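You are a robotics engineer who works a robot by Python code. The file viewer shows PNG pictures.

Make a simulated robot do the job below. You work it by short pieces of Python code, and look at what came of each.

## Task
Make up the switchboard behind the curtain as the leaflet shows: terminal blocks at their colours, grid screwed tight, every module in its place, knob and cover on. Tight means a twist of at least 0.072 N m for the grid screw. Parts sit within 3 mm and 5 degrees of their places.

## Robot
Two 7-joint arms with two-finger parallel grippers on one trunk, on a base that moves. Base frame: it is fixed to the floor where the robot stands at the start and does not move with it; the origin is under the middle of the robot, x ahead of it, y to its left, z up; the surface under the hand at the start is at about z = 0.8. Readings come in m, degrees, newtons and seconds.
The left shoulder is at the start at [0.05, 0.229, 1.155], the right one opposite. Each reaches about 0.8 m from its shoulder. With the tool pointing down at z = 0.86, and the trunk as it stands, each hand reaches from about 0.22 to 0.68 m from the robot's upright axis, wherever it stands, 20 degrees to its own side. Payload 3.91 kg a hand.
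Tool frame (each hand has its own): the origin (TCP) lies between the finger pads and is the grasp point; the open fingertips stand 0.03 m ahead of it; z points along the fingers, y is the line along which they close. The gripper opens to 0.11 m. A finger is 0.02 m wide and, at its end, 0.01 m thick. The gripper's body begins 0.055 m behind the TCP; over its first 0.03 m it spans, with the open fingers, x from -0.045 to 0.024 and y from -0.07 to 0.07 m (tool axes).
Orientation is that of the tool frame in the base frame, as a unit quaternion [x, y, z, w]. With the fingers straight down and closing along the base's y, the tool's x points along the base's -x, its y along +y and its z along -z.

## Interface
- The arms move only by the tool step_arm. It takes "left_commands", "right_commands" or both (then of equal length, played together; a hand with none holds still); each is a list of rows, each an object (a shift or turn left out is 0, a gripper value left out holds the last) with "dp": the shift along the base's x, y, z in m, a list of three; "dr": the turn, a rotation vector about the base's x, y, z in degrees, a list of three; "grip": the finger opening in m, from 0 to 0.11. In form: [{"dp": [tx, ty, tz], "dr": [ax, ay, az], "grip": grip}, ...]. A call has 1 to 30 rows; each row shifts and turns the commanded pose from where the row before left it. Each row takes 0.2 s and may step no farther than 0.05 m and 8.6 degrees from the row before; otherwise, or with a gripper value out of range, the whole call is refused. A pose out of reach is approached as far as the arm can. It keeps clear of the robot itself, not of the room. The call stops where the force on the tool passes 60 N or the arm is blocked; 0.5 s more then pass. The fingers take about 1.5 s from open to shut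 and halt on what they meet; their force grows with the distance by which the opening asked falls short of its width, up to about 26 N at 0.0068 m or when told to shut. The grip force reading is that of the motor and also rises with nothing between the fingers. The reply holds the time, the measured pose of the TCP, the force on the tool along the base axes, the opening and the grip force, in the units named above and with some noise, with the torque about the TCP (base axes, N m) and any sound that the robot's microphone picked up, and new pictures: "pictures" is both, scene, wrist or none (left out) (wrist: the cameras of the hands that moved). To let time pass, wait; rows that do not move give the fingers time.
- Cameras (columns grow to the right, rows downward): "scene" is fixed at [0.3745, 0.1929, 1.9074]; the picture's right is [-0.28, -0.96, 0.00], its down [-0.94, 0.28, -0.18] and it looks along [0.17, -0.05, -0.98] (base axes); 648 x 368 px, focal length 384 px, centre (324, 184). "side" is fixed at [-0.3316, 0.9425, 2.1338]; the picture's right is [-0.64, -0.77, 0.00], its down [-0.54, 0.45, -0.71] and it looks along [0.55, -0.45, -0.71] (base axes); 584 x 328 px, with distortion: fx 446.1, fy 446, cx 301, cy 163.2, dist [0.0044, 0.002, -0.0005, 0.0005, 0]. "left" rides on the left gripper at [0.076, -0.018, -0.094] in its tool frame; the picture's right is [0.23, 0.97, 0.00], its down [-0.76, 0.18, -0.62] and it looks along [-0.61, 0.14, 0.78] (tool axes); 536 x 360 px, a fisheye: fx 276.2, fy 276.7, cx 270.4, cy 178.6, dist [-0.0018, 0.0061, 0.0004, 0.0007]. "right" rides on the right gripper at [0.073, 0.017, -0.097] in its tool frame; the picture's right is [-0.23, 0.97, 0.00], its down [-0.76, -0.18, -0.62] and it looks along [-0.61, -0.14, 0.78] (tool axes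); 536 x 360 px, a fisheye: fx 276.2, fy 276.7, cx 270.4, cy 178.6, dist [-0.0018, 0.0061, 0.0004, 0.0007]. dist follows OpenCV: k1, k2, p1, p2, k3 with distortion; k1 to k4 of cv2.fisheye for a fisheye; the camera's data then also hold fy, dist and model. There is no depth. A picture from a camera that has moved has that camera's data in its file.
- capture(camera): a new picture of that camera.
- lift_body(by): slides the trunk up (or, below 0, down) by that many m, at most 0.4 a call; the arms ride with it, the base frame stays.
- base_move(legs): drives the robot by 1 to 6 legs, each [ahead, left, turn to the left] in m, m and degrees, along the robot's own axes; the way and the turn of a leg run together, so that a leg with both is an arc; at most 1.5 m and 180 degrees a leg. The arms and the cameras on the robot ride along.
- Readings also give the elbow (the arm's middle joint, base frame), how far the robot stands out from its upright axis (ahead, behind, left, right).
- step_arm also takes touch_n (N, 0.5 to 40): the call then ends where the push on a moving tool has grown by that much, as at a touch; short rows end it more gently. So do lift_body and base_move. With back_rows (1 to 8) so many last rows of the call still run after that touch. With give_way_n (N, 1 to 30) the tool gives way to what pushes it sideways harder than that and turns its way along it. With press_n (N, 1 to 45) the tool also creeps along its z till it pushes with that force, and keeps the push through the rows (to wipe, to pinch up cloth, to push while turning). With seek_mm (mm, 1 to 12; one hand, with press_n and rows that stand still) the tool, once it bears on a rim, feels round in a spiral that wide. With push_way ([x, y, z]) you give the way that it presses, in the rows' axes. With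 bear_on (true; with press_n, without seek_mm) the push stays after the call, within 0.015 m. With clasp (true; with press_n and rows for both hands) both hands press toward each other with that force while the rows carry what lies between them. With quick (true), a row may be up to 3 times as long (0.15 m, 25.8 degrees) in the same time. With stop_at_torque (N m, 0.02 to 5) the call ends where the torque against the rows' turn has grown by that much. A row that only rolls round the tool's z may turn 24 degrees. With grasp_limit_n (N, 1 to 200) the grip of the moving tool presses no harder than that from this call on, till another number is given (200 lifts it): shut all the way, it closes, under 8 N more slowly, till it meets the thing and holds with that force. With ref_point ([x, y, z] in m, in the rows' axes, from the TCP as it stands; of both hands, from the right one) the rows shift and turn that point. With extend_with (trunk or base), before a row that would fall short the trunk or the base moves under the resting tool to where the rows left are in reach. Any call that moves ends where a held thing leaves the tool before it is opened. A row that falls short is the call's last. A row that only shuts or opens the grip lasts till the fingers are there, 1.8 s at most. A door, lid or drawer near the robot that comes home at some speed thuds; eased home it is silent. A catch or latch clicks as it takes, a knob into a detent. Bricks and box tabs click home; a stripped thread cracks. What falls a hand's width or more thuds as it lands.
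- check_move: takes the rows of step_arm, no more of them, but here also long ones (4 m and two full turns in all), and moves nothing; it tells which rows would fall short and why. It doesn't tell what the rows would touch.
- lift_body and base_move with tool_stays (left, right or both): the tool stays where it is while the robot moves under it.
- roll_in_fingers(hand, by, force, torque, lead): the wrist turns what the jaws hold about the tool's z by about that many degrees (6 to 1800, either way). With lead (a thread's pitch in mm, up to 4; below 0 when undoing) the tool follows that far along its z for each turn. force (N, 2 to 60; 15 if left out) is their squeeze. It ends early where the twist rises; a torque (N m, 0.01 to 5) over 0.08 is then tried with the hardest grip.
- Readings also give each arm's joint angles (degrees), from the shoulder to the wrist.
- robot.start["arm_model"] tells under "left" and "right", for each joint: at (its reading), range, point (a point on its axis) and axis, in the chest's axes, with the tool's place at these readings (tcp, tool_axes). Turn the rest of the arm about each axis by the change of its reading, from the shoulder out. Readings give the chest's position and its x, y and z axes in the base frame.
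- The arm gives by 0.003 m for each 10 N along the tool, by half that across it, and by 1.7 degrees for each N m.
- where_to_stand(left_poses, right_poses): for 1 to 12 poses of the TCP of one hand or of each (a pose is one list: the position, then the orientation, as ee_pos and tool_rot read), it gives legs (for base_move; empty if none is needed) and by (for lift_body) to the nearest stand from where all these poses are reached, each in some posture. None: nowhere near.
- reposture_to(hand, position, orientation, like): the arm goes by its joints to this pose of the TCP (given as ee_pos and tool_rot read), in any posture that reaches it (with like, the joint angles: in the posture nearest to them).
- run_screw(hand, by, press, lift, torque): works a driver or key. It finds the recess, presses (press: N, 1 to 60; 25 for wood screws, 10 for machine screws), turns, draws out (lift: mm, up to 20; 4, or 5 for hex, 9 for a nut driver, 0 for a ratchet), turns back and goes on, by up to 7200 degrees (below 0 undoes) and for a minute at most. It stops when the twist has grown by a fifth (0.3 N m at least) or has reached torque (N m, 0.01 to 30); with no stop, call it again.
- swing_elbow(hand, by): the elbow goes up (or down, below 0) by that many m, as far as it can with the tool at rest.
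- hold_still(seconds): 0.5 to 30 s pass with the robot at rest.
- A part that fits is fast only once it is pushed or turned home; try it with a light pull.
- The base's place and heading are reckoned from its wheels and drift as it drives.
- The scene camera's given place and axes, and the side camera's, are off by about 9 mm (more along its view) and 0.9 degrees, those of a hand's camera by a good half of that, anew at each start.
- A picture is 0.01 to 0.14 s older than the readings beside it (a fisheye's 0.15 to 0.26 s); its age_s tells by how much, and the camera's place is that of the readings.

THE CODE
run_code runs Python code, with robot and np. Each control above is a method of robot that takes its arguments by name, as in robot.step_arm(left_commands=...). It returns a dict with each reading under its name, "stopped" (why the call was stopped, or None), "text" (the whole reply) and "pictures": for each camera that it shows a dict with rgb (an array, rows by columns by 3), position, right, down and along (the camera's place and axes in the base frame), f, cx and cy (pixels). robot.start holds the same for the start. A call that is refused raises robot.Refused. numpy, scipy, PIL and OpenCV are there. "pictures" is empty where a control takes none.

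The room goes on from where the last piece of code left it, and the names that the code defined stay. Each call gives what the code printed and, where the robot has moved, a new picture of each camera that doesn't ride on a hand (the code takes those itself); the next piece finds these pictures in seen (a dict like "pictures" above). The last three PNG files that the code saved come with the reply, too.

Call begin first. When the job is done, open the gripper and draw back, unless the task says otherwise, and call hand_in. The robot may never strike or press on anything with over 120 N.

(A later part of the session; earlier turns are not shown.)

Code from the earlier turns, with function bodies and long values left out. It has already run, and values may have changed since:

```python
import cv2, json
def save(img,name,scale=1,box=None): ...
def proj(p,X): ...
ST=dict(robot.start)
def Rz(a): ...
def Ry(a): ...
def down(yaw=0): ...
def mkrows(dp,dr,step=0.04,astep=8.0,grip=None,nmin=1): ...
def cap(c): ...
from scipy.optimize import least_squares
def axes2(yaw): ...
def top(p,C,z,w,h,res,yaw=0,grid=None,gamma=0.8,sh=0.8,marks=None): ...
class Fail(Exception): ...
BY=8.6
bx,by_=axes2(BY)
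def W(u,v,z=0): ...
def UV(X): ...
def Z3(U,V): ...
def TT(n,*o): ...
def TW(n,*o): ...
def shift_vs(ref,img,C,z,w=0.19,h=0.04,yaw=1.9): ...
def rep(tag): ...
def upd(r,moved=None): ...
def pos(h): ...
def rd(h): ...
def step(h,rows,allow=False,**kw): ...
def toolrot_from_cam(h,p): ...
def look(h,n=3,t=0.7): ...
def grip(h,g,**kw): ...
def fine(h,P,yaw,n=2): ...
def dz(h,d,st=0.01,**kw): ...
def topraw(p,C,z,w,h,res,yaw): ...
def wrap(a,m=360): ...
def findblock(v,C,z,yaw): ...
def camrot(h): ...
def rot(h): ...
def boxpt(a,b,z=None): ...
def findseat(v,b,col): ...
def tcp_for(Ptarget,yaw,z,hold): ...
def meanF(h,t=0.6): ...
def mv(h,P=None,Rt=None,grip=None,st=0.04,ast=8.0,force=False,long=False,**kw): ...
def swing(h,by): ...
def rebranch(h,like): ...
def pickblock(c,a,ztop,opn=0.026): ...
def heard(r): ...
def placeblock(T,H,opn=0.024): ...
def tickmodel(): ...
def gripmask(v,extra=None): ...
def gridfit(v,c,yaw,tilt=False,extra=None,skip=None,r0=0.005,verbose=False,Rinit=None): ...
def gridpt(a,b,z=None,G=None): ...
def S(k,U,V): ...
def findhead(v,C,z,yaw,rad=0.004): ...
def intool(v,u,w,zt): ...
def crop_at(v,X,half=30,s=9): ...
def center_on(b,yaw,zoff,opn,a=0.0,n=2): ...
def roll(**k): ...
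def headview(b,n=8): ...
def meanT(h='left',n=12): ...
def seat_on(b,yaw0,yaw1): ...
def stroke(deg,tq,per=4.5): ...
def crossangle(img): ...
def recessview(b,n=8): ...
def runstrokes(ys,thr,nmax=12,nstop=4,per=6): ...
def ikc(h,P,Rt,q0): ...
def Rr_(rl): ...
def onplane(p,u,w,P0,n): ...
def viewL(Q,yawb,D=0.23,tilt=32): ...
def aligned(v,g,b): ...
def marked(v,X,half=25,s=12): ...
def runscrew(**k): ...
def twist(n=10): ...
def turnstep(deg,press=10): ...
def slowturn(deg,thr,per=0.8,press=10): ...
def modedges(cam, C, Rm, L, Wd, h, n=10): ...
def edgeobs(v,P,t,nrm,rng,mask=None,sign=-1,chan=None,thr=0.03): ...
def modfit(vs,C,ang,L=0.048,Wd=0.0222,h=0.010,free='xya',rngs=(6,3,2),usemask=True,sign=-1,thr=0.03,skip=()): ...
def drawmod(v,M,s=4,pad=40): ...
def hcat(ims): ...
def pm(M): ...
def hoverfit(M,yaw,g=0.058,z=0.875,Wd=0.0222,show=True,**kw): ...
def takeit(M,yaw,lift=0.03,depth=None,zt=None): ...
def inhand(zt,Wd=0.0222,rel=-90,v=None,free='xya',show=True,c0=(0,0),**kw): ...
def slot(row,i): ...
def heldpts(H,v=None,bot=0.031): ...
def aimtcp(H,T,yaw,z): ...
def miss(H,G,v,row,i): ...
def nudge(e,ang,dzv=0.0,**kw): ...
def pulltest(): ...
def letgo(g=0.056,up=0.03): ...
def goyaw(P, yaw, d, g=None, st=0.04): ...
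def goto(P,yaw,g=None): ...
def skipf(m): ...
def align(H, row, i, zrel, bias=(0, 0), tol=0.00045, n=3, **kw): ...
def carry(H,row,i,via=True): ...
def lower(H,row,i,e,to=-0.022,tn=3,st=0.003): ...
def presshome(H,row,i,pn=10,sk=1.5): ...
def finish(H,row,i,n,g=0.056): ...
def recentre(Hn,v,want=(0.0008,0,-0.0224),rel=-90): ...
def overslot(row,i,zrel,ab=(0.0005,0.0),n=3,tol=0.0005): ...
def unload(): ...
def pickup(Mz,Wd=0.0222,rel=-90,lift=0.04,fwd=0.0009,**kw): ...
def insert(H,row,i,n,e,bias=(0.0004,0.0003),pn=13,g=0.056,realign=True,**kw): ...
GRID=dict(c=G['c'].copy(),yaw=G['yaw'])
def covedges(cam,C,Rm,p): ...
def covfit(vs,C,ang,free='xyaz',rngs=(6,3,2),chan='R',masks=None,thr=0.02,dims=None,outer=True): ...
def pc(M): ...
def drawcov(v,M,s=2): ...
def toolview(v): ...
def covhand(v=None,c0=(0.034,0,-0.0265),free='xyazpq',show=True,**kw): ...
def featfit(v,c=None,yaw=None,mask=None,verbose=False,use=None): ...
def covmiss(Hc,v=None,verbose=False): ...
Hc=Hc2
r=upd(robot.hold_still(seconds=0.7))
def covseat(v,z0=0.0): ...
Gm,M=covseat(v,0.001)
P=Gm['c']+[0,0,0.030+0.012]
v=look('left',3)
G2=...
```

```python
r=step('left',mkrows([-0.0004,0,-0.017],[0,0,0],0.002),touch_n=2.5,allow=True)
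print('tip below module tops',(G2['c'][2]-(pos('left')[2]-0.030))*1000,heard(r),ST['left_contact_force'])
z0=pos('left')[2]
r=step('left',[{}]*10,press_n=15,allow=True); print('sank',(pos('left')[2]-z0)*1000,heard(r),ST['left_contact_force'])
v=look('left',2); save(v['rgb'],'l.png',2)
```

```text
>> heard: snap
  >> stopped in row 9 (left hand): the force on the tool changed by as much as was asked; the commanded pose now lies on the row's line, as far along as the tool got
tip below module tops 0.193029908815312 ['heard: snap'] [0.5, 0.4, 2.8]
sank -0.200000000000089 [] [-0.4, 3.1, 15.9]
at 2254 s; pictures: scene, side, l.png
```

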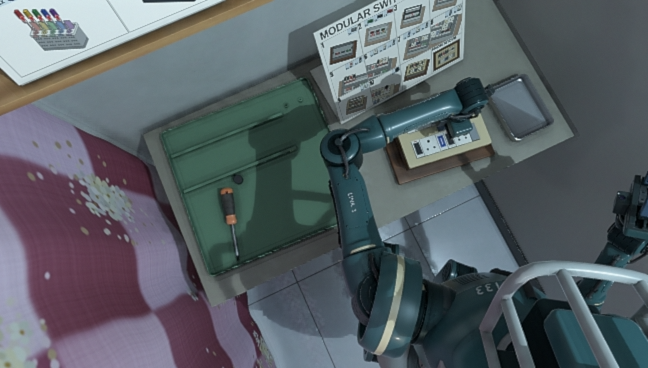

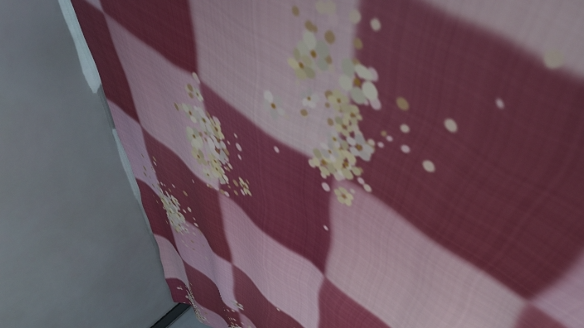

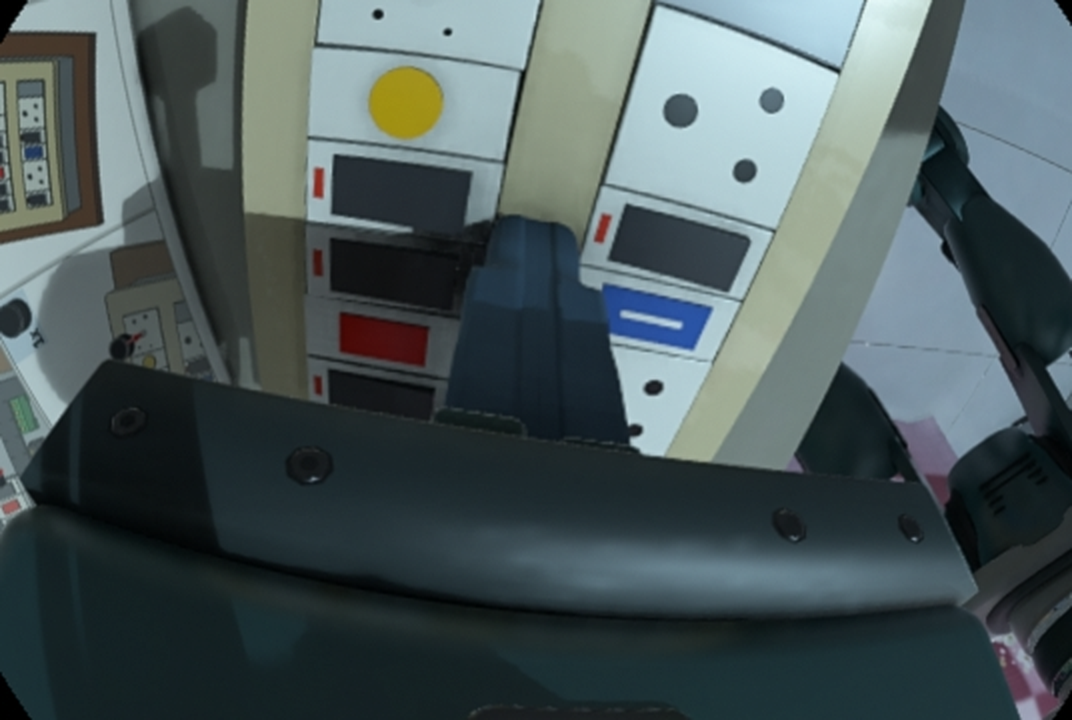

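```python
dz('left',0.02,st=0.004); 
mv('left',gridpt(0.036,-0.045,0.935),GRID['yaw']+90,grip=0.04,st=0.02)
vS=look('left',4); Gm,M=covseat(vS,-0.0015); save(vS['rgb'],'l.png',2)
mv('left',[*pos('left')[:2],0.97],None)
goto(W(0.62,0.08,0.96),BY+130)
goto(W(0.69,0.277,0.885),BY+180)
vk1=look('left',4); save(vk1['rgb'],'l2.png',2)
save(top(vk1,W(0.69,0.277,0),0.818,0.06,0.06,0.0001,BY,grid=0.005,gamma=0.55),'t.png')
```

```text
cover - module tops [-0.11 -0.11  1.54] ang 0.13 tilt [-1.15  0.15] 63 rms 0.20 inl 0.81
cover - module tops [ 0.05 -0.29 -0.35] ang 0.25 tilt [0.02 0.24] 56 rms 0.10 inl 0.95
q [62.4, 99.7, -65.8, 121.4, -87.7, 84.9, 13.0] elbow [0.466 0.34  1.177]
q [59.6, 108.7, -85.1, 91.4, -80.4, 65.9, 21.8] elbow [0.428 0.359 1.195]
at 2266 s; pictures: scene, side, l.png, l2.png, t.png
```

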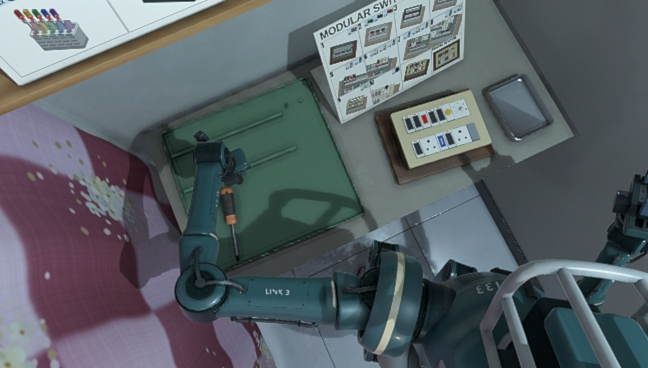

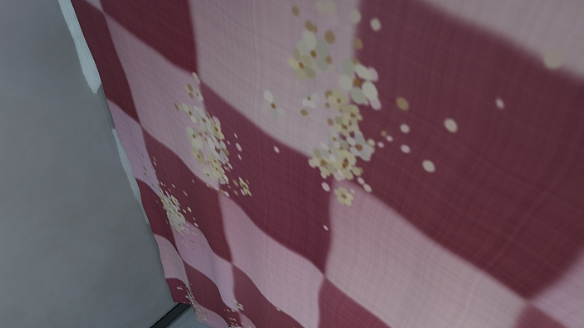

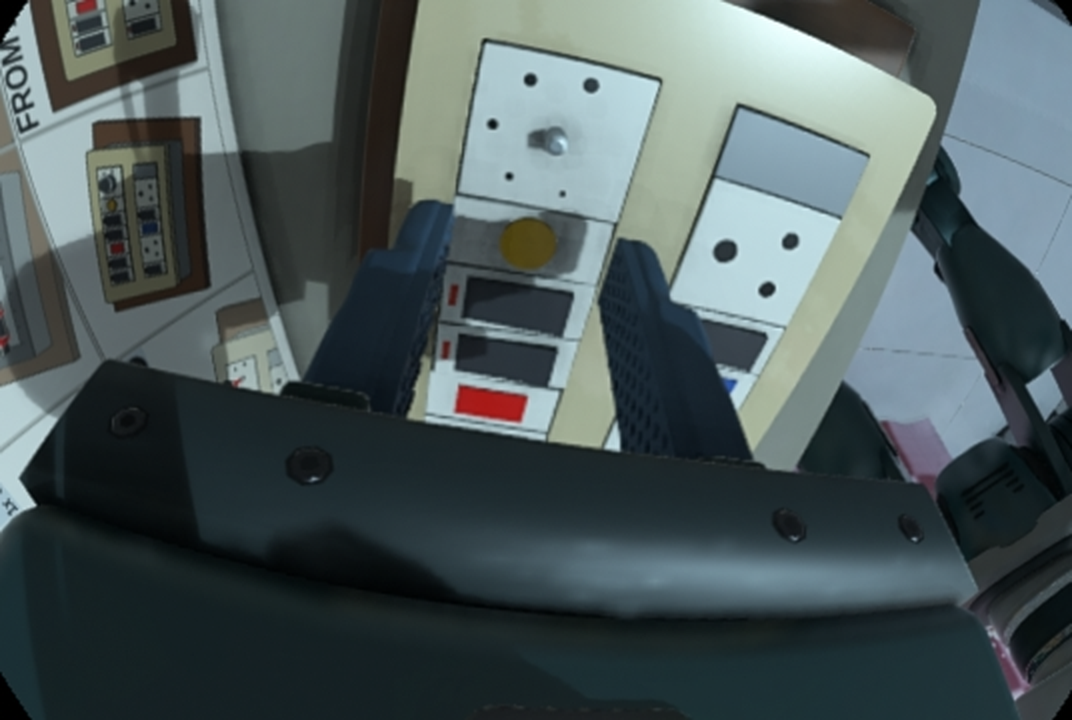

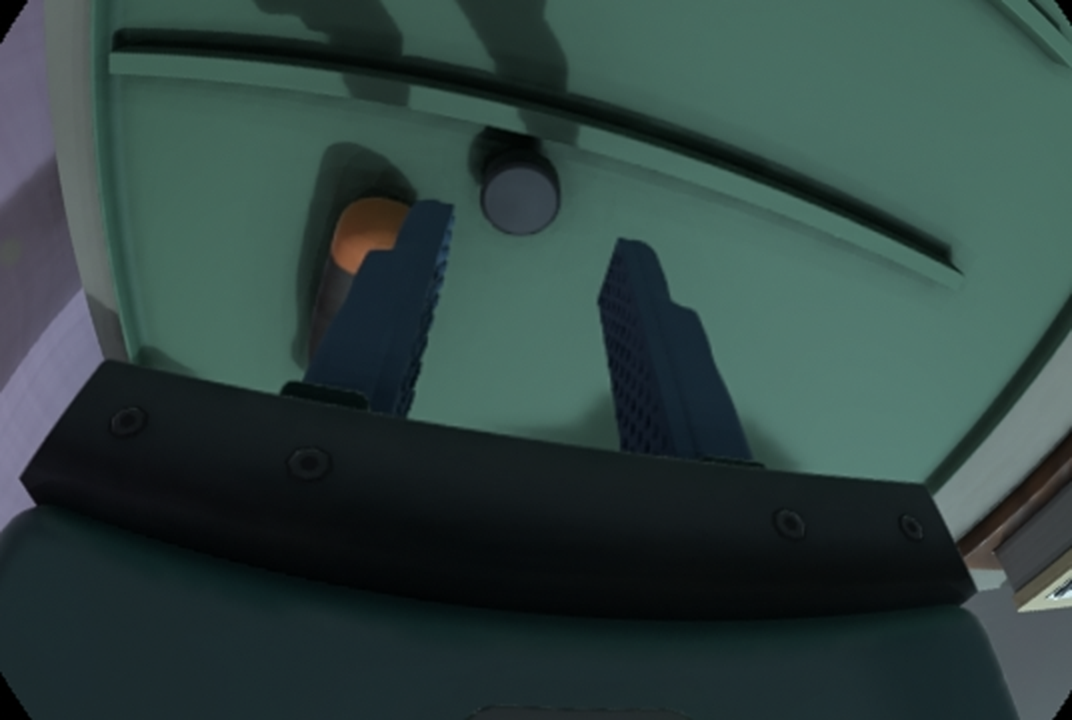

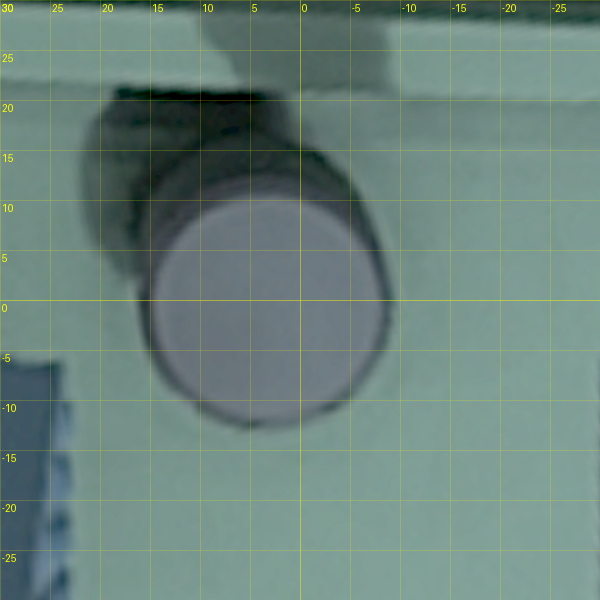

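```python
def circfit(vs,C,r,free='xyzr',rngs=(6,3,2),masks=None,thr=0.05,angs=None):
    if isinstance(vs,dict): vs=[vs]
    par=dict(x=C[0],y=C[1],z=C[2],r=r); th=np.radians(np.arange(0,360,10.) if angs is None else angs); U=np.c_[np.cos(th),np.sin(th),0*th]; Tn=np.c_[-np.sin(th),np.cos(th),0*th]
    masks=masks or [gripmask(v) for v in vs]; chs=[np.log(v['rgb'].astype(np.float32)[...,2]+8) for v in vs]
    pts=lambda p: np.array([p['x'],p['y'],p['z']])+p['r']*U
    for rng in rngs:
        obs=[(k,edgeobs(v,pts(par),Tn,U,rng,masks[k],-1,chan=chs[k],thr=thr)) for k,v in enumerate(vs)]
        obs=[(k,[a[0] for a in o],np.array([a[1] for a in o]),np.array([a[2] for a in o])) for k,o in obs if o]
        x0=np.array([par[c] for c in free])
        def f(x):
            pp=dict(par); pp.update(zip(free,x)); return np.concatenate([((proj(vs[k],pts(pp)[ii])-uv)*N).sum(1) for k,ii,uv,N in obs]+[(x-x0)*30])
        s=least_squares(f,x0,loss='cauchy',f_scale=0.4,x_scale=0.001); par.update(zip(free,s.x))
    e_=s.fun[:-len(free)]
    return dict(c=np.array([par['x'],par['y'],par['z']]),r=par['r'],n=len(e_),rms=float(np.sqrt(np.median(e_**2))),inl=float((np.abs(e_)<0.8).mean()))
def drawcirc(v,K,s=6,pad=25):
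    th=np.radians(np.arange(0,360,20.)); P=proj(v,K['c']+K['r']*np.c_[np.cos(th),np.sin(th),0*th]); lo=np.maximum(P.min(0)-pad,0).astype(int); hi=(P.max(0)+pad).astype(int)
    im=cv2.resize(v['rgb'][lo[1]:hi[1],lo[0]:hi[0]],None,fx=s,fy=s,interpolation=cv2.INTER_CUBIC); im=np.ascontiguousarray((255*(np.clip(im,0,255)/255.)**0.65).astype(np.uint8))
    for p in P: cv2.circle(im,tuple(int(x) for x in np.round((p-lo+.5)*s-.5)),1,(255,255,0),-1)
    return im
goto(W(0.689,0.280,0.885),BY+60)
vk2=look('left',4)
K0=W(0.689,0.280,0.818)
K=circfit([vk1,vk2],K0,0.0115); print(K,UV(K['c']))
save(hcat([drawcirc(vk1,K),drawcirc(vk2,K)]),'m.png')
```

```text
q [63.2, 109.0, -88.0, 91.0, -80.7, 66.4, -99.5] elbow [0.426 0.365 1.191]
{'c': array([0.6395, 0.3801, 0.817 ]), 'r': np.float64(0.011254990096260215), 'n': 56, 'rms': 0.2328620795695097, 'inl': 0.75} [0.6891 0.2802 0.817 ]
at 2271 s; pictures: scene, side, m.png
```

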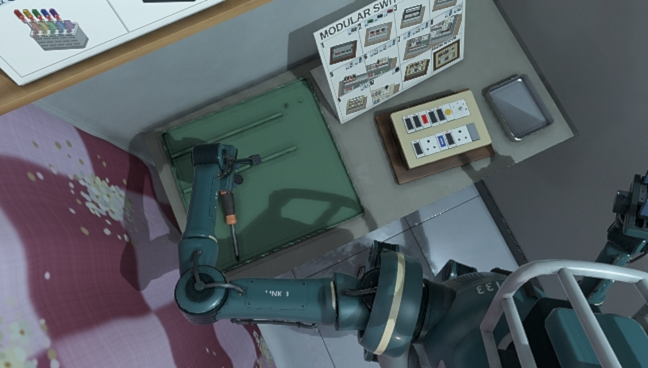

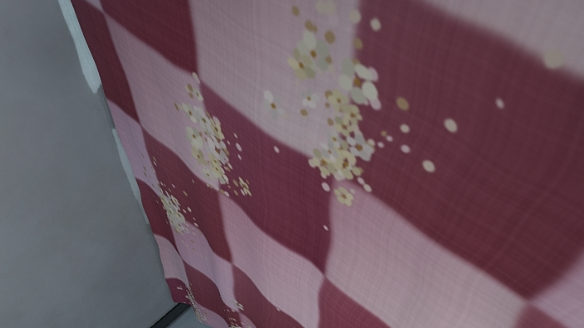

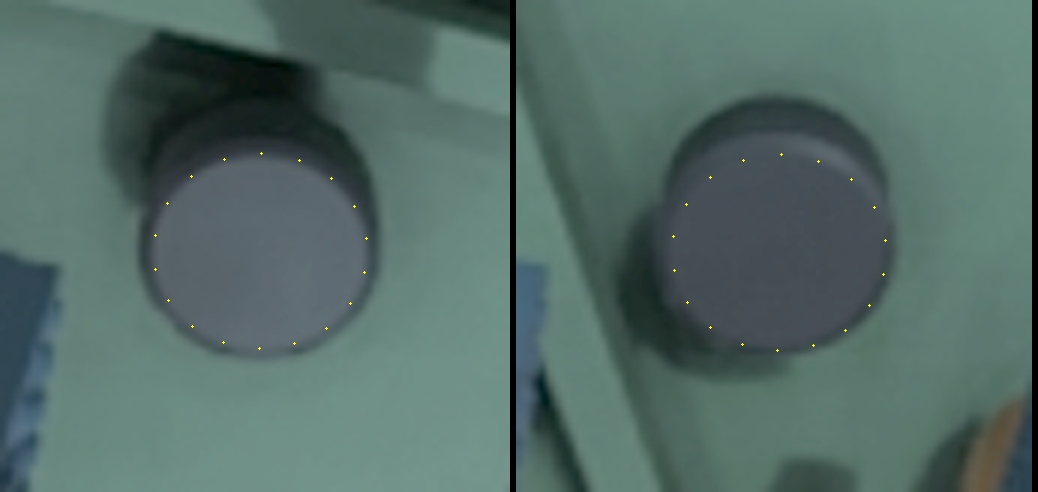

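```python
save(hcat([top(vv,K['c'],0.818,0.12,0.1,0.0002,BY,grid=0.01,gamma=0.65) for vv in(vk1,vk2)]),'t.png')
```

```text
at 2271 s; pictures: t.png
```

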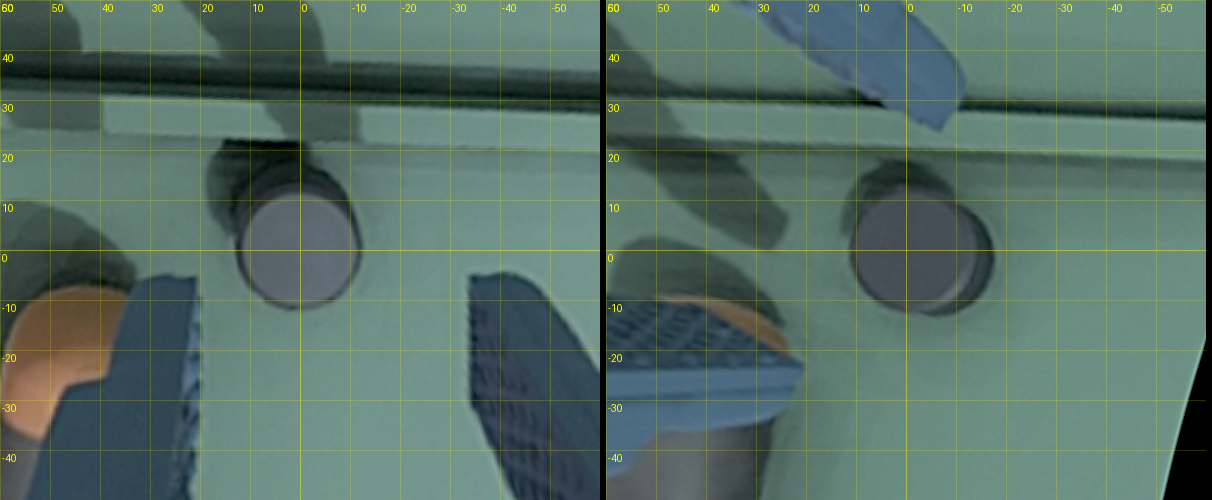

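```python
yk=BY+172
goto([*K['c'][:2],0.885],yk,0.034)
mv('left',[*K['c'][:2],0.857],yk,st=0.01,touch_n=3); fine('left',[*K['c'][:2],0.857],yk)
v=look('left',3); K2=circfit(v,K['c'],K['r'],free='xy'); print(K2,toolview(v)['position'],(K2['c']-v['tcp'])*1000); im1=drawcirc(v,K2)
mv('left',[*K2['c'][:2],0.838],yk,st=0.004,touch_n=3)
def knobhand(z,free='xy',v=None):
    v=look('left',3) if v is None else v; q=toolview(v)
    Kh=circfit(q,np.array([0,0,z]),K['r'],free=free,masks=[None],rngs=(5,3,2)); print('knob in hand',(Kh['c']*1000).round(2),round(Kh['r']*1000,2),Kh['n'],round(Kh['rms'],2),round(Kh['inl'],2)); return Kh,v,q
zk=K['c'][2]-pos('left')[2]
Kh,v,q=knobhand(zk); im2=drawcirc(q,Kh)
if abs(Kh['c'][0])>0.0008:
    step('left',[{'dp':[float(x) for x in axes2(yk)[0]*Kh['c'][0]]}],touch_n=3); Kh,v,q=knobhand(zk)
grip('left',0); print(ST['left_finger_gap'],ST['left_gripper_force'],ST['left_contact_force'])
dz('left',0.04,st=0.008)
Kh,v,q=knobhand(zk); knobhand(zk,'xyr',v); save(hcat([im1,im2,drawcirc(q,Kh)]),'m.png')
```

```text
q [60.4, 108.9, -85.9, 91.0, -80.1, 66.2, 12.8] elbow [0.425 0.358 1.196]
{'c': array([0.6401, 0.3803, 0.817 ]), 'r': np.float64(0.011254990096260215), 'n': 36, 'rms': 0.130194312791027, 'inl': 1.0} [-0.065  -0.0126  0.0956] [  0.6451   0.2394 -40.0178]
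knob in hand [ -0.52  -0.08 -20.96] 11.25 36 0.22 0.94
0.0249 26.0 [0.0, -0.1, -0.5]
knob in hand [ -0.62  -0.31 -20.96] 11.25 32 0.26 0.78
knob in hand [ -0.56  -0.33 -20.96] 11.13 32 0.3 0.91
at 2283 s; pictures: scene, side, m.png
```

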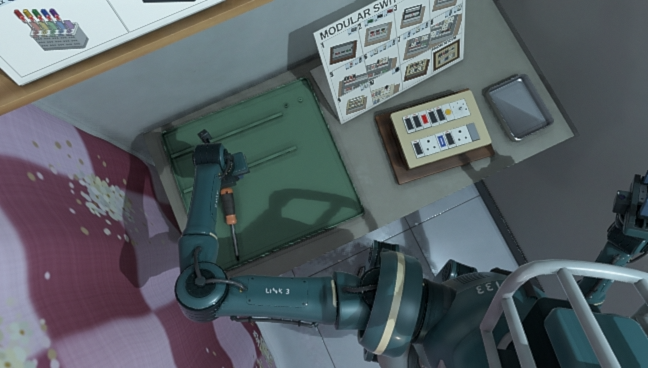

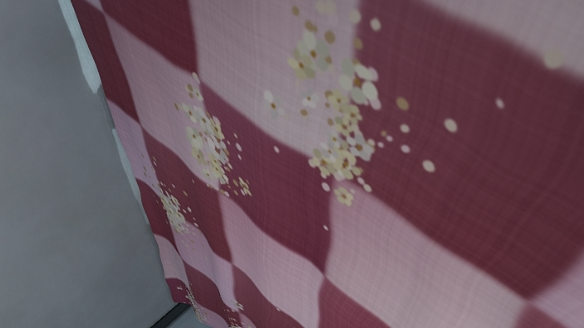

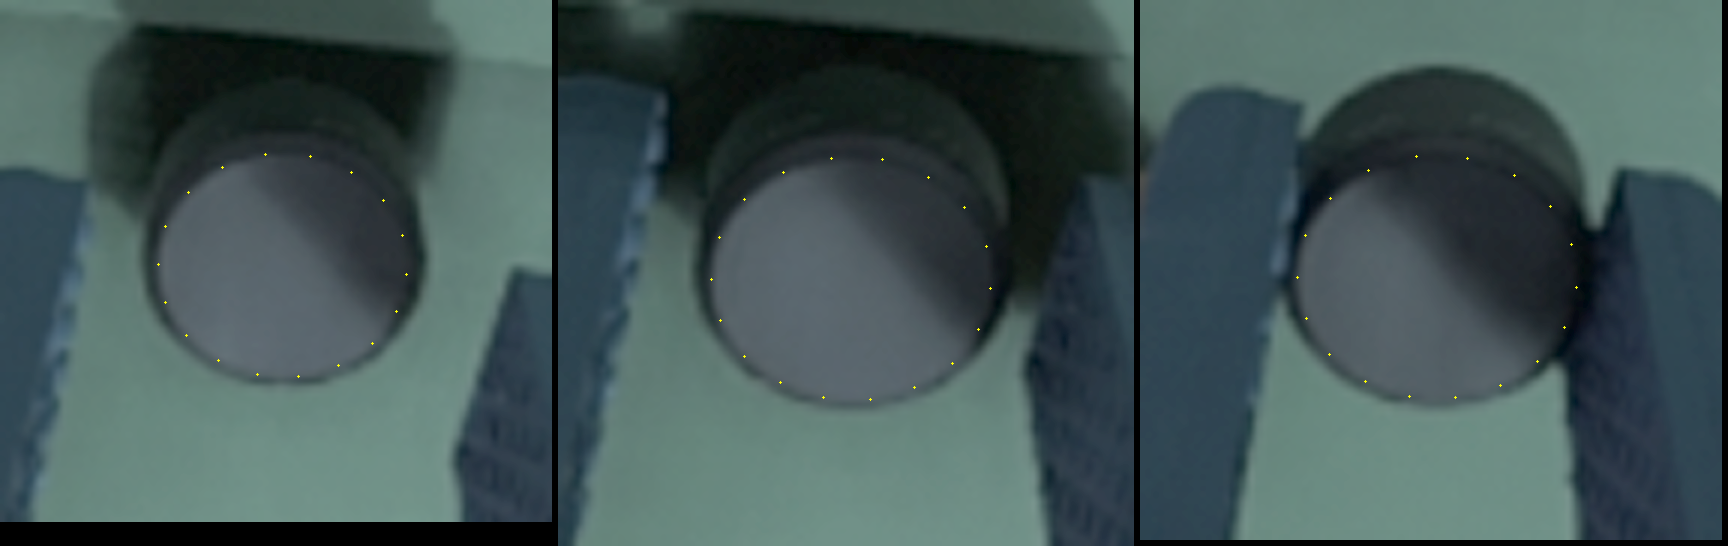

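```python
KH=np.array([-0.00055,-0.00015,-0.021])
mv('left',[*pos('left')[:2],0.93],None)
goto(W(0.62,0.05,0.965),BY+120)
yawK=GRID['yaw']+90; Tsp=Gm['c']+Rz(Gm['yaw']).apply([0.036,-0.0675,0])
P=Tsp-Rz(yawK).apply(KH)
goto([P[0],P[1],0.965],yawK)
mv('left',[P[0],P[1],0.934],yawK,st=0.008,touch_n=3)
def knobmiss(v=None,verbose=True):
    v=look('left',3) if v is None else v; B=v['rot']*down(0).inv(); th=np.radians(np.arange(0,360,30.))
    ex=v['tcp']+B.apply(np.vstack([KH+np.c_[0.0125*np.cos(th),0.0125*np.sin(th),0*th+z] for z in(0,-0.014)]))
    Gk=featfit(v,Gm['c'],Gm['yaw'],mask=gripmask(v,ex),verbose=verbose); T=Gk['c']+Rz(Gk['yaw']).apply([0.036,-0.0675,0])
    bot=v['tcp']+B.apply(KH+[0,0,-0.014]); d=Rz(-Gk['yaw']).apply(bot-T); tz=Rz(-Gk['yaw']).apply(B.apply([0,0,1]))
    print('knob bottom - regulator face centre',(d*1000).round(2),'lean',np.degrees(tz[:2]).round(2),Gk['n'],round(Gk['rms'],2)); return T-bot,v
v=look('left',3); save(v['rgb'],'l.png',2); e,v=knobmiss(v)
```

```text
q [61.3, 93.8, -61.5, 120.7, -88.2, 88.7, 7.7] elbow [0.488 0.319 1.156]
q [80.9, 15.8, -72.1, 63.7, -104.8, 99.8, -12.1] elbow [ 0.557 -0.058  1.111]
[3, 4, 6, 7] [[0.12, 0.0], [-0.15, -0.04], [0.12, -0.03], [-0.08, 0.08]]
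knob bottom - regulator face centre [ 0.63  0.8  20.42] lean [-0.04 -0.14] 4 0.12
at 2293 s; pictures: scene, side, l.png
```

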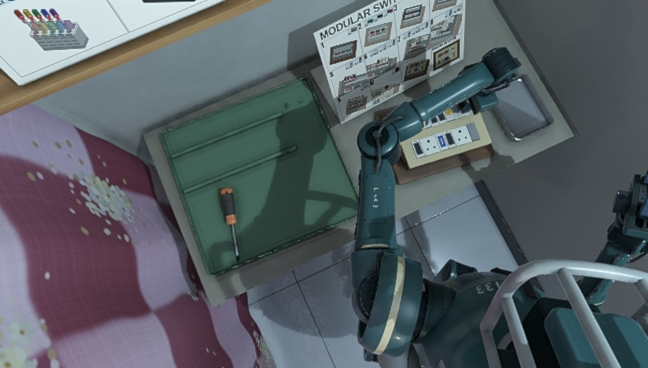

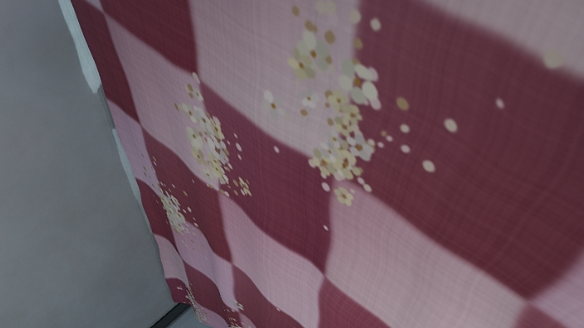

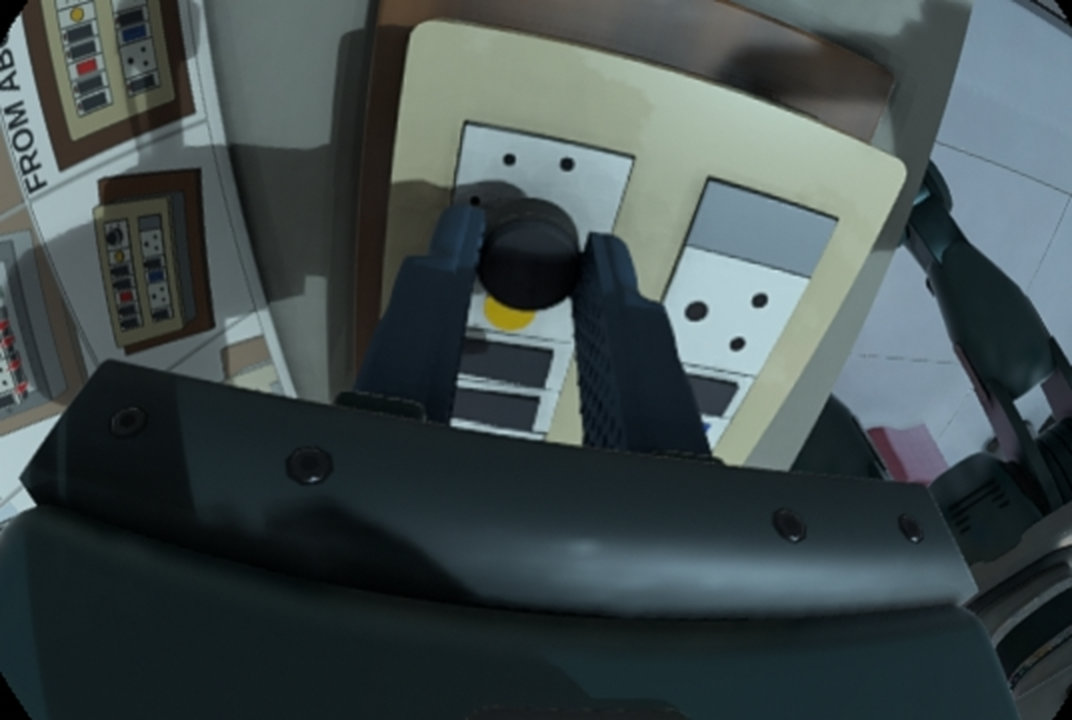

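```python
step('left',mkrows([e[0]*0.8,e[1]*0.8,e[2]+0.0135],[0,0,0],0.003),touch_n=2.5)
for k in range(3):
    e,v=knobmiss(verbose=False)
    if np.hypot(*e[:2])<0.0005 or k==2: break
    nudge(e*0.8,0,0,touch_n=2.5)
z0=pos('left')[2]; zb=-e[2]
r=step('left',mkrows([0,0,-zb],[0,0,0],0.0015),touch_n=2.5,allow=True)
print('knob bottom over face',(zb+pos('left')[2]-z0)*1000,heard(r),ST['left_contact_force'])
v=look('left',3); save(v['rgb'][20:220,150:420],'c.png',4)
try: e,v=knobmiss(v)
except Fail as x: print(x)
```

```text
knob bottom - regulator face centre [ 0.1   0.77 12.51] lean [ 0.06 -0.17] 4 0.12
knob bottom - regulator face centre [ 0.15  0.73 12.66] lean [ 0.05 -0.17] 4 0.11
knob bottom - regulator face centre [-0.18 -0.31 12.79] lean [ 0.03 -0.07] 4 0.09
  >> heard: snap
  >> stopped in row 9 (left hand): the force on the tool changed by as much as was asked; the commanded pose now lies on the row's line, as far along as the tool got
knob bottom over face 3.728683028430102 ['heard: snap'] [-0.4, 0.3, 0.1]
3 features
at 2300 s; pictures: scene, side, c.png
```

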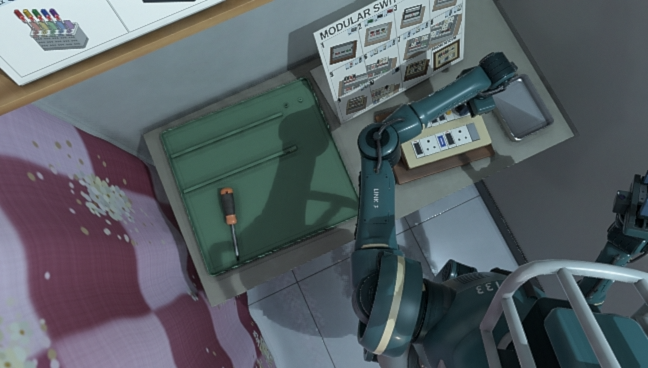

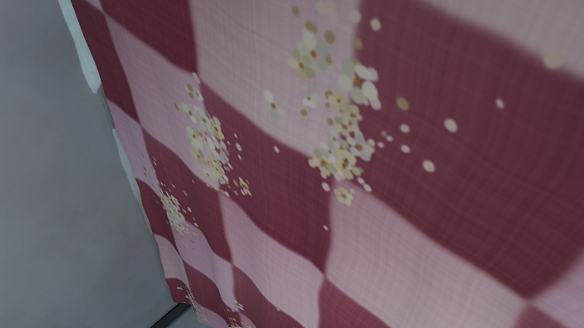

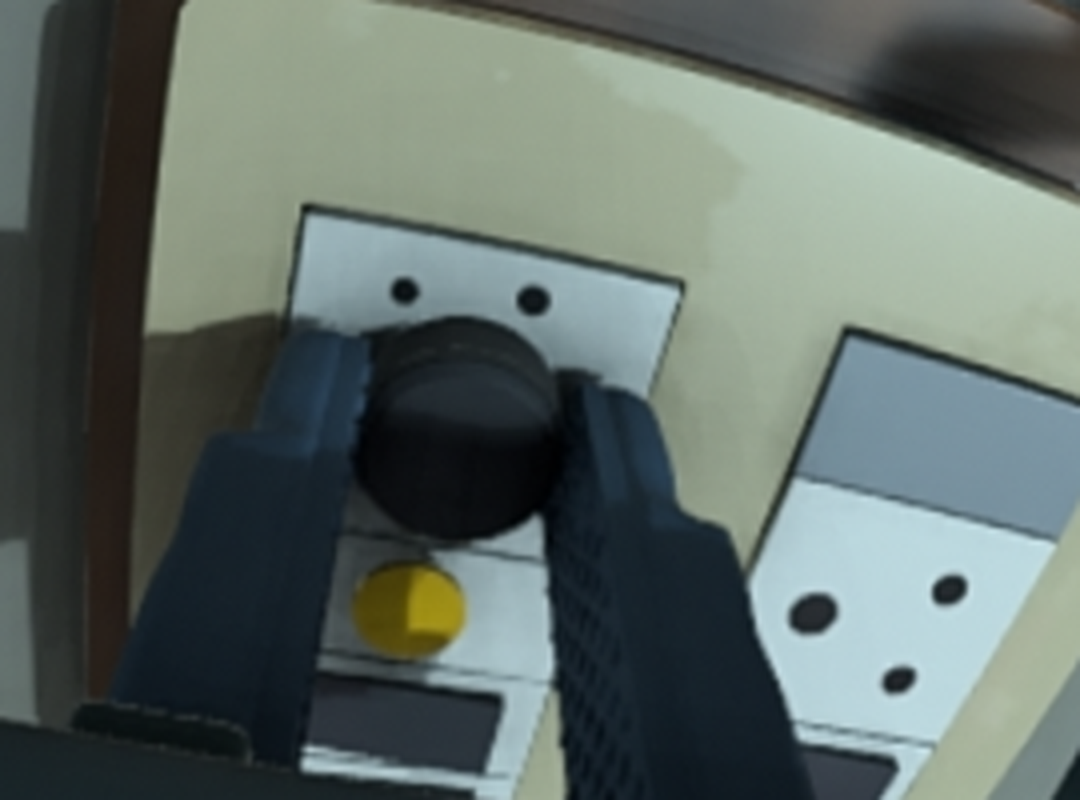

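```python
z0=pos('left')[2]
r=step('left',[{}]*8,press_n=8,allow=True); print('sank',(pos('left')[2]-z0)*1000,heard(r),ST['left_contact_force'])
v=look('left',2); save(v['rgb'][20:220,150:420],'c.png',4)
unload()
ok=pulltest(); assert ok
letgo(0.04,0.035)
v=look('left',4); save(v['rgb'],'l.png',2)
Gk=featfit(v,Gm['c'],Gm['yaw'],use=[3,4,5,6,7,8,9,10]); T=Gk['c']+Rz(Gk['yaw']).apply([0.036,-0.0675,0]); print(Gk)
vK=v
```

```text
sank 0.0 [] [0.5, 1.8, 9.4]
F [0.1, 0.9, 2.4]
F [0.8, 0.2, 3.4]
F [0.4, 0.5, -0.5]
  >> stopped in row 3 (left hand): the force on the tool changed by as much as was asked; the commanded pose now lies on the row's line, as far along as the tool got
pull: rose 0.0 mm, stopped True []
Traceback (most recent call last):
  File "code223", line 8, in <module>
    Gk=featfit(v,Gm['c'],Gm['yaw'],use=[3,4,5,6,7,8,9,10]); T=Gk['c']+Rz(Gk['yaw']).apply([0.036,-0.0675,0]); print(Gk)
  File "code211", line 21, in featfit
    if len(idx)<4: raise Fail(f'{len(idx)} features')
                   ^^^^^^^^^^^^^^^^^^^^^^^^^^^^^^^^^^
Fail: 3 features
at 2308 s; pictures: scene, side, c.png, l.png
```

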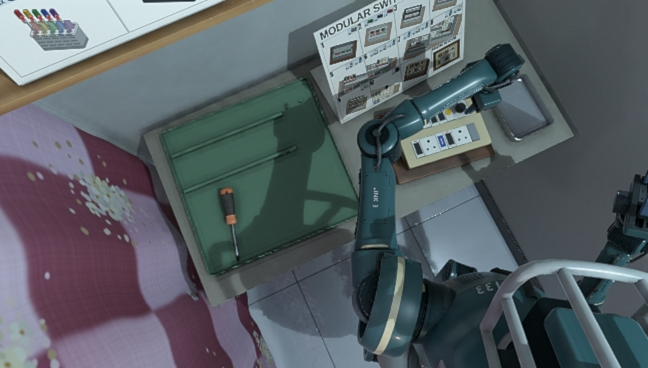

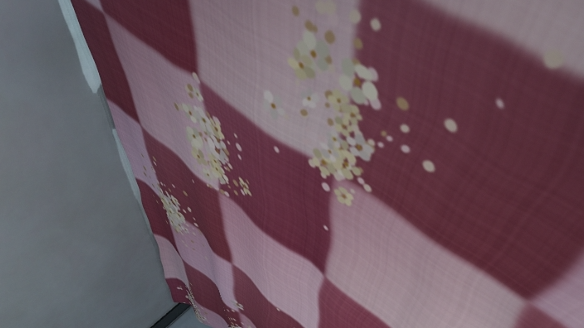

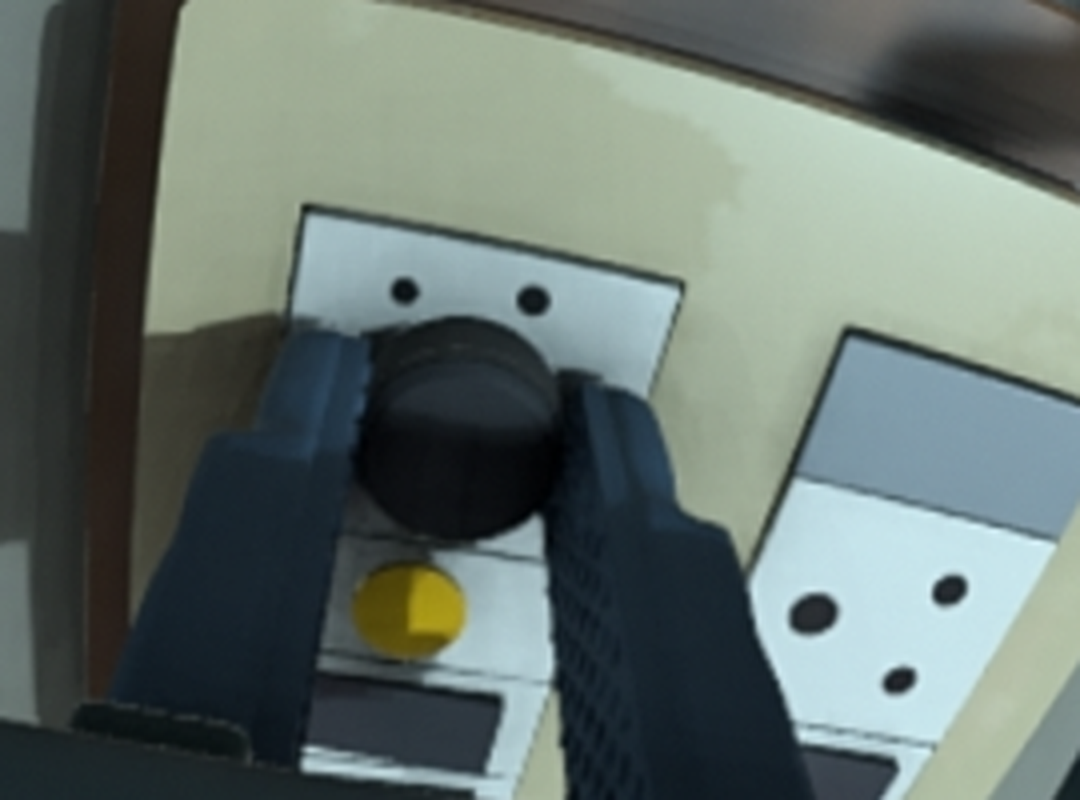

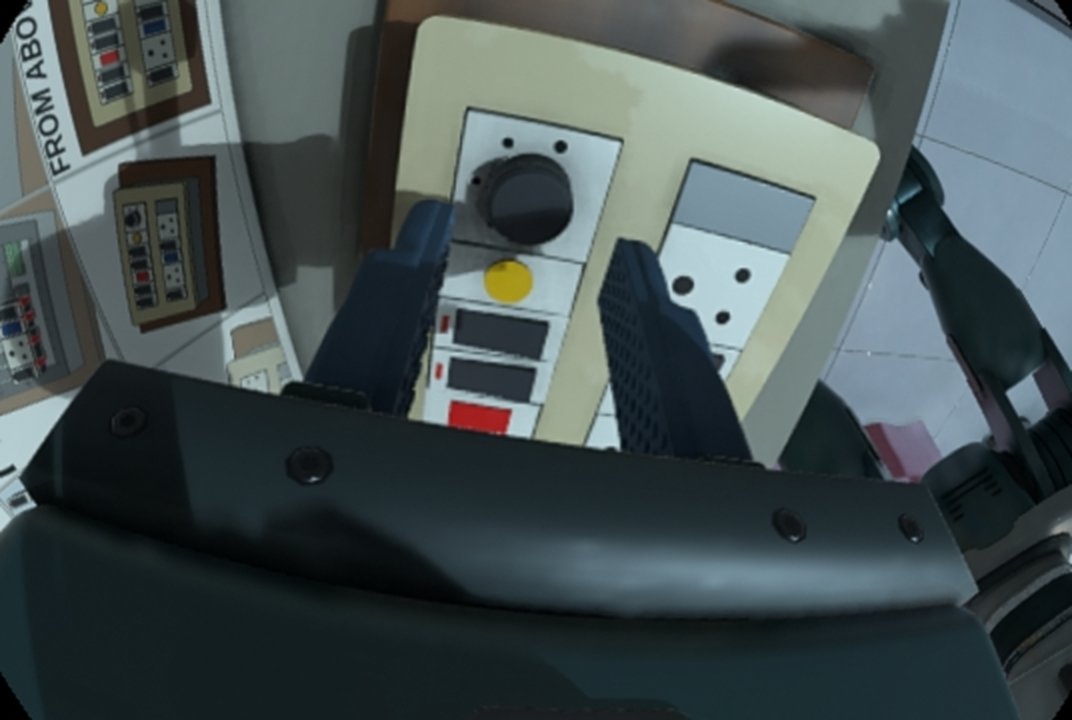

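```python
mv('left',[*pos('left')[:2],0.98],None)
goto(gridpt(-0.005,0.0,0.99),GRID['yaw'],0.11)
vE=look('left',4)
Ge=featfit(vE,Gm['c'],Gm['yaw'],use=[5,6,7,8,9,10]); print(Ge)
m=covfit(vE,Ge['c']+[0,0,-0.001],Ge['yaw']+90,free='xyazpq',rngs=(5,3,2))
print('cover',(Rz(-Ge['yaw']).apply(m['c']-Ge['c'])*1000).round(2),round(wrap(m['ang']-90-Ge['yaw']),2),m['tilt'].round(2),m['n'],round(m['rms'],2))
save(top(vE,Ge['c'],0.8793,0.27,0.19,0.00025,Ge['yaw']),'t.png')
goto(gridpt(-0.06,0.0,1.0),GRID['yaw'],0.11)
mv('left',W(0.56,-0.33,1.0),down(BY)*Ry(0))
for sg in(1,-1):
    Rt=down(BY)*Ry(30*sg)
    if Rt.apply([0,0,1])@bx>0: break
mv('left',W(0.62,-0.42,0.96),Rt)
vL=look('left',4); save(np.rot90(vL['rgb'],2),'l.png',2.5); print(ST['left_joint angles'])
```

```text
q [82.7, 30.0, -74.4, 88.3, -96.5, 101.7, -90.5] elbow [0.585 0.015 1.122]
{'c': array([ 0.6079, -0.1938,  0.8794]), 'yaw': np.float64(1.2219755283284184), 'n': 6, 'rms': 0.0819578970077781}
cover [-0.86 -1.87 -1.95] 0.41 [-0.44 -1.32] 121 0.4
q [83.8, 29.9, -75.8, 98.7, -93.8, 101.8, -79.6] elbow [0.585 0.014 1.132]
[87.8, 2.4, -92.3, 54.4, -120.5, 88.6, -86.4]
at 2318 s; pictures: scene, side, t.png, l.png
```

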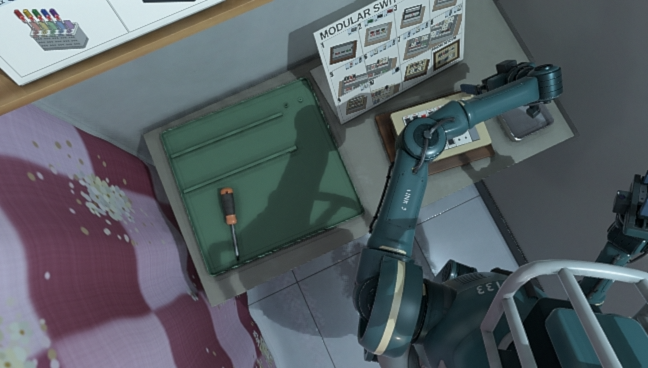

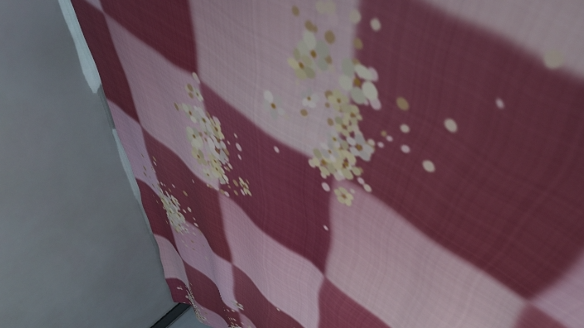

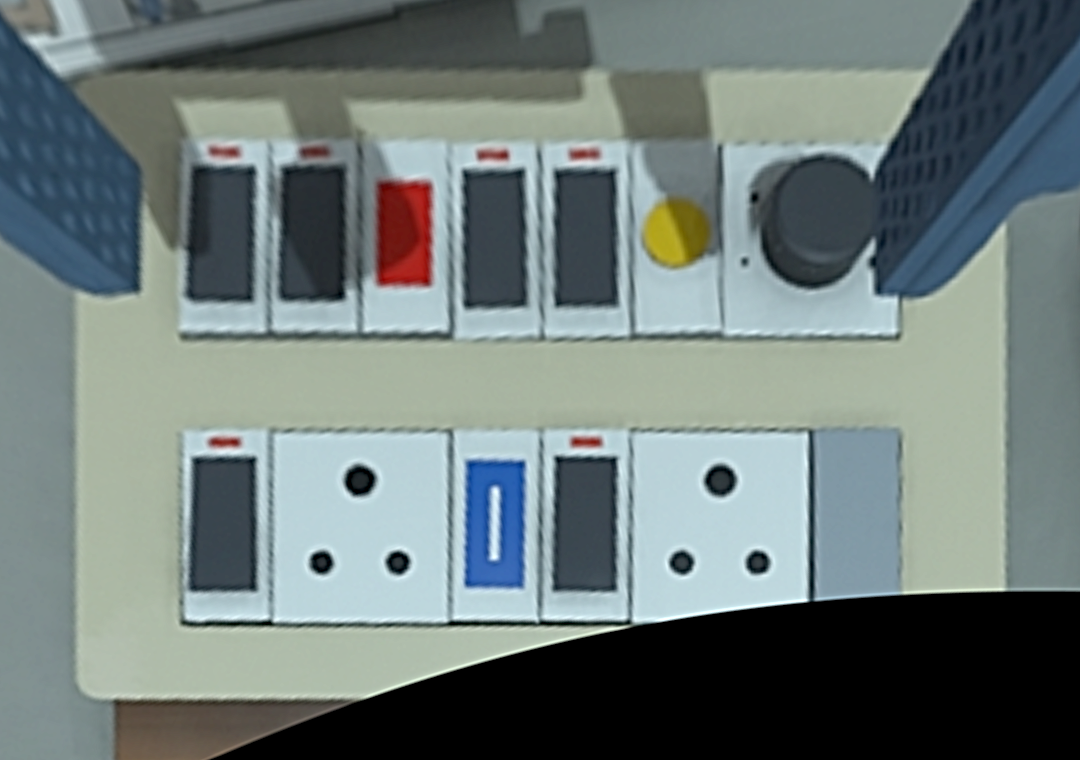

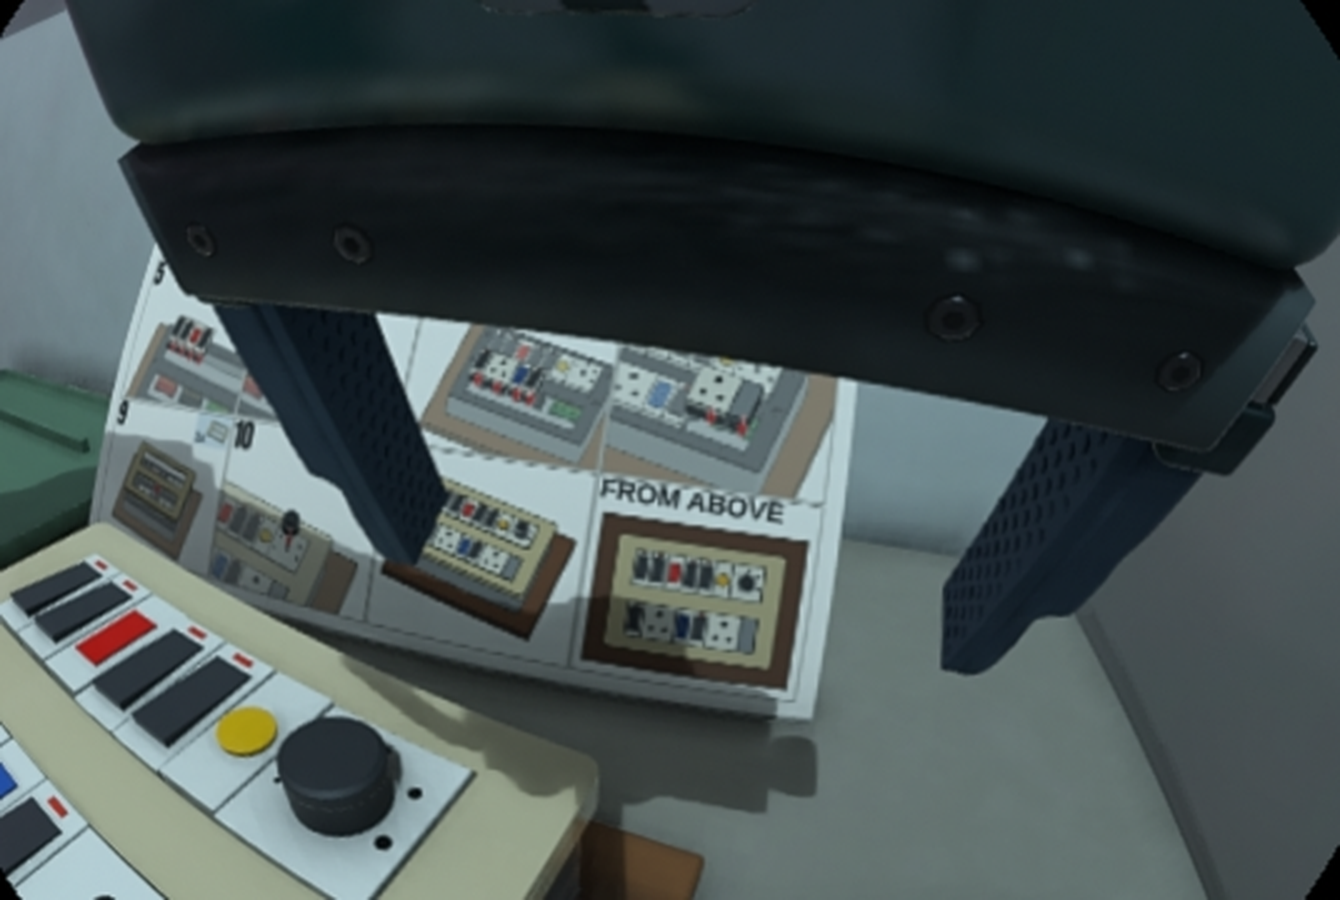

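```python
mv('left',W(0.56,-0.36,1.03),down(BY))
goto(W(0.54,-0.03,1.08),BY+40,0.08)
r=upd(robot.hold_still(seconds=2.0))
print(ST['left_finger_gap'],ST['right_finger_gap'],ST['left_mean force'],ST['right_mean force'],heard(r),UV(pos('left')),UV(pos('right')))
p=cap('scene'); save(p['rgb'][40:300,130:590],'s.png',2.5)
```

```text
q [97.3, 76.6, -72.3, 128.0, -72.8, 108.1, -45.5] elbow [0.545 0.258 1.169]
0.0798 0.056 [0.0, -0.11, 0.03] [0.01, 0.0, 0.13] [] [ 0.5405 -0.03    1.0798] [ 0.2742 -0.4243  1.2299]
at 2324 s; pictures: scene, side, s.png
```

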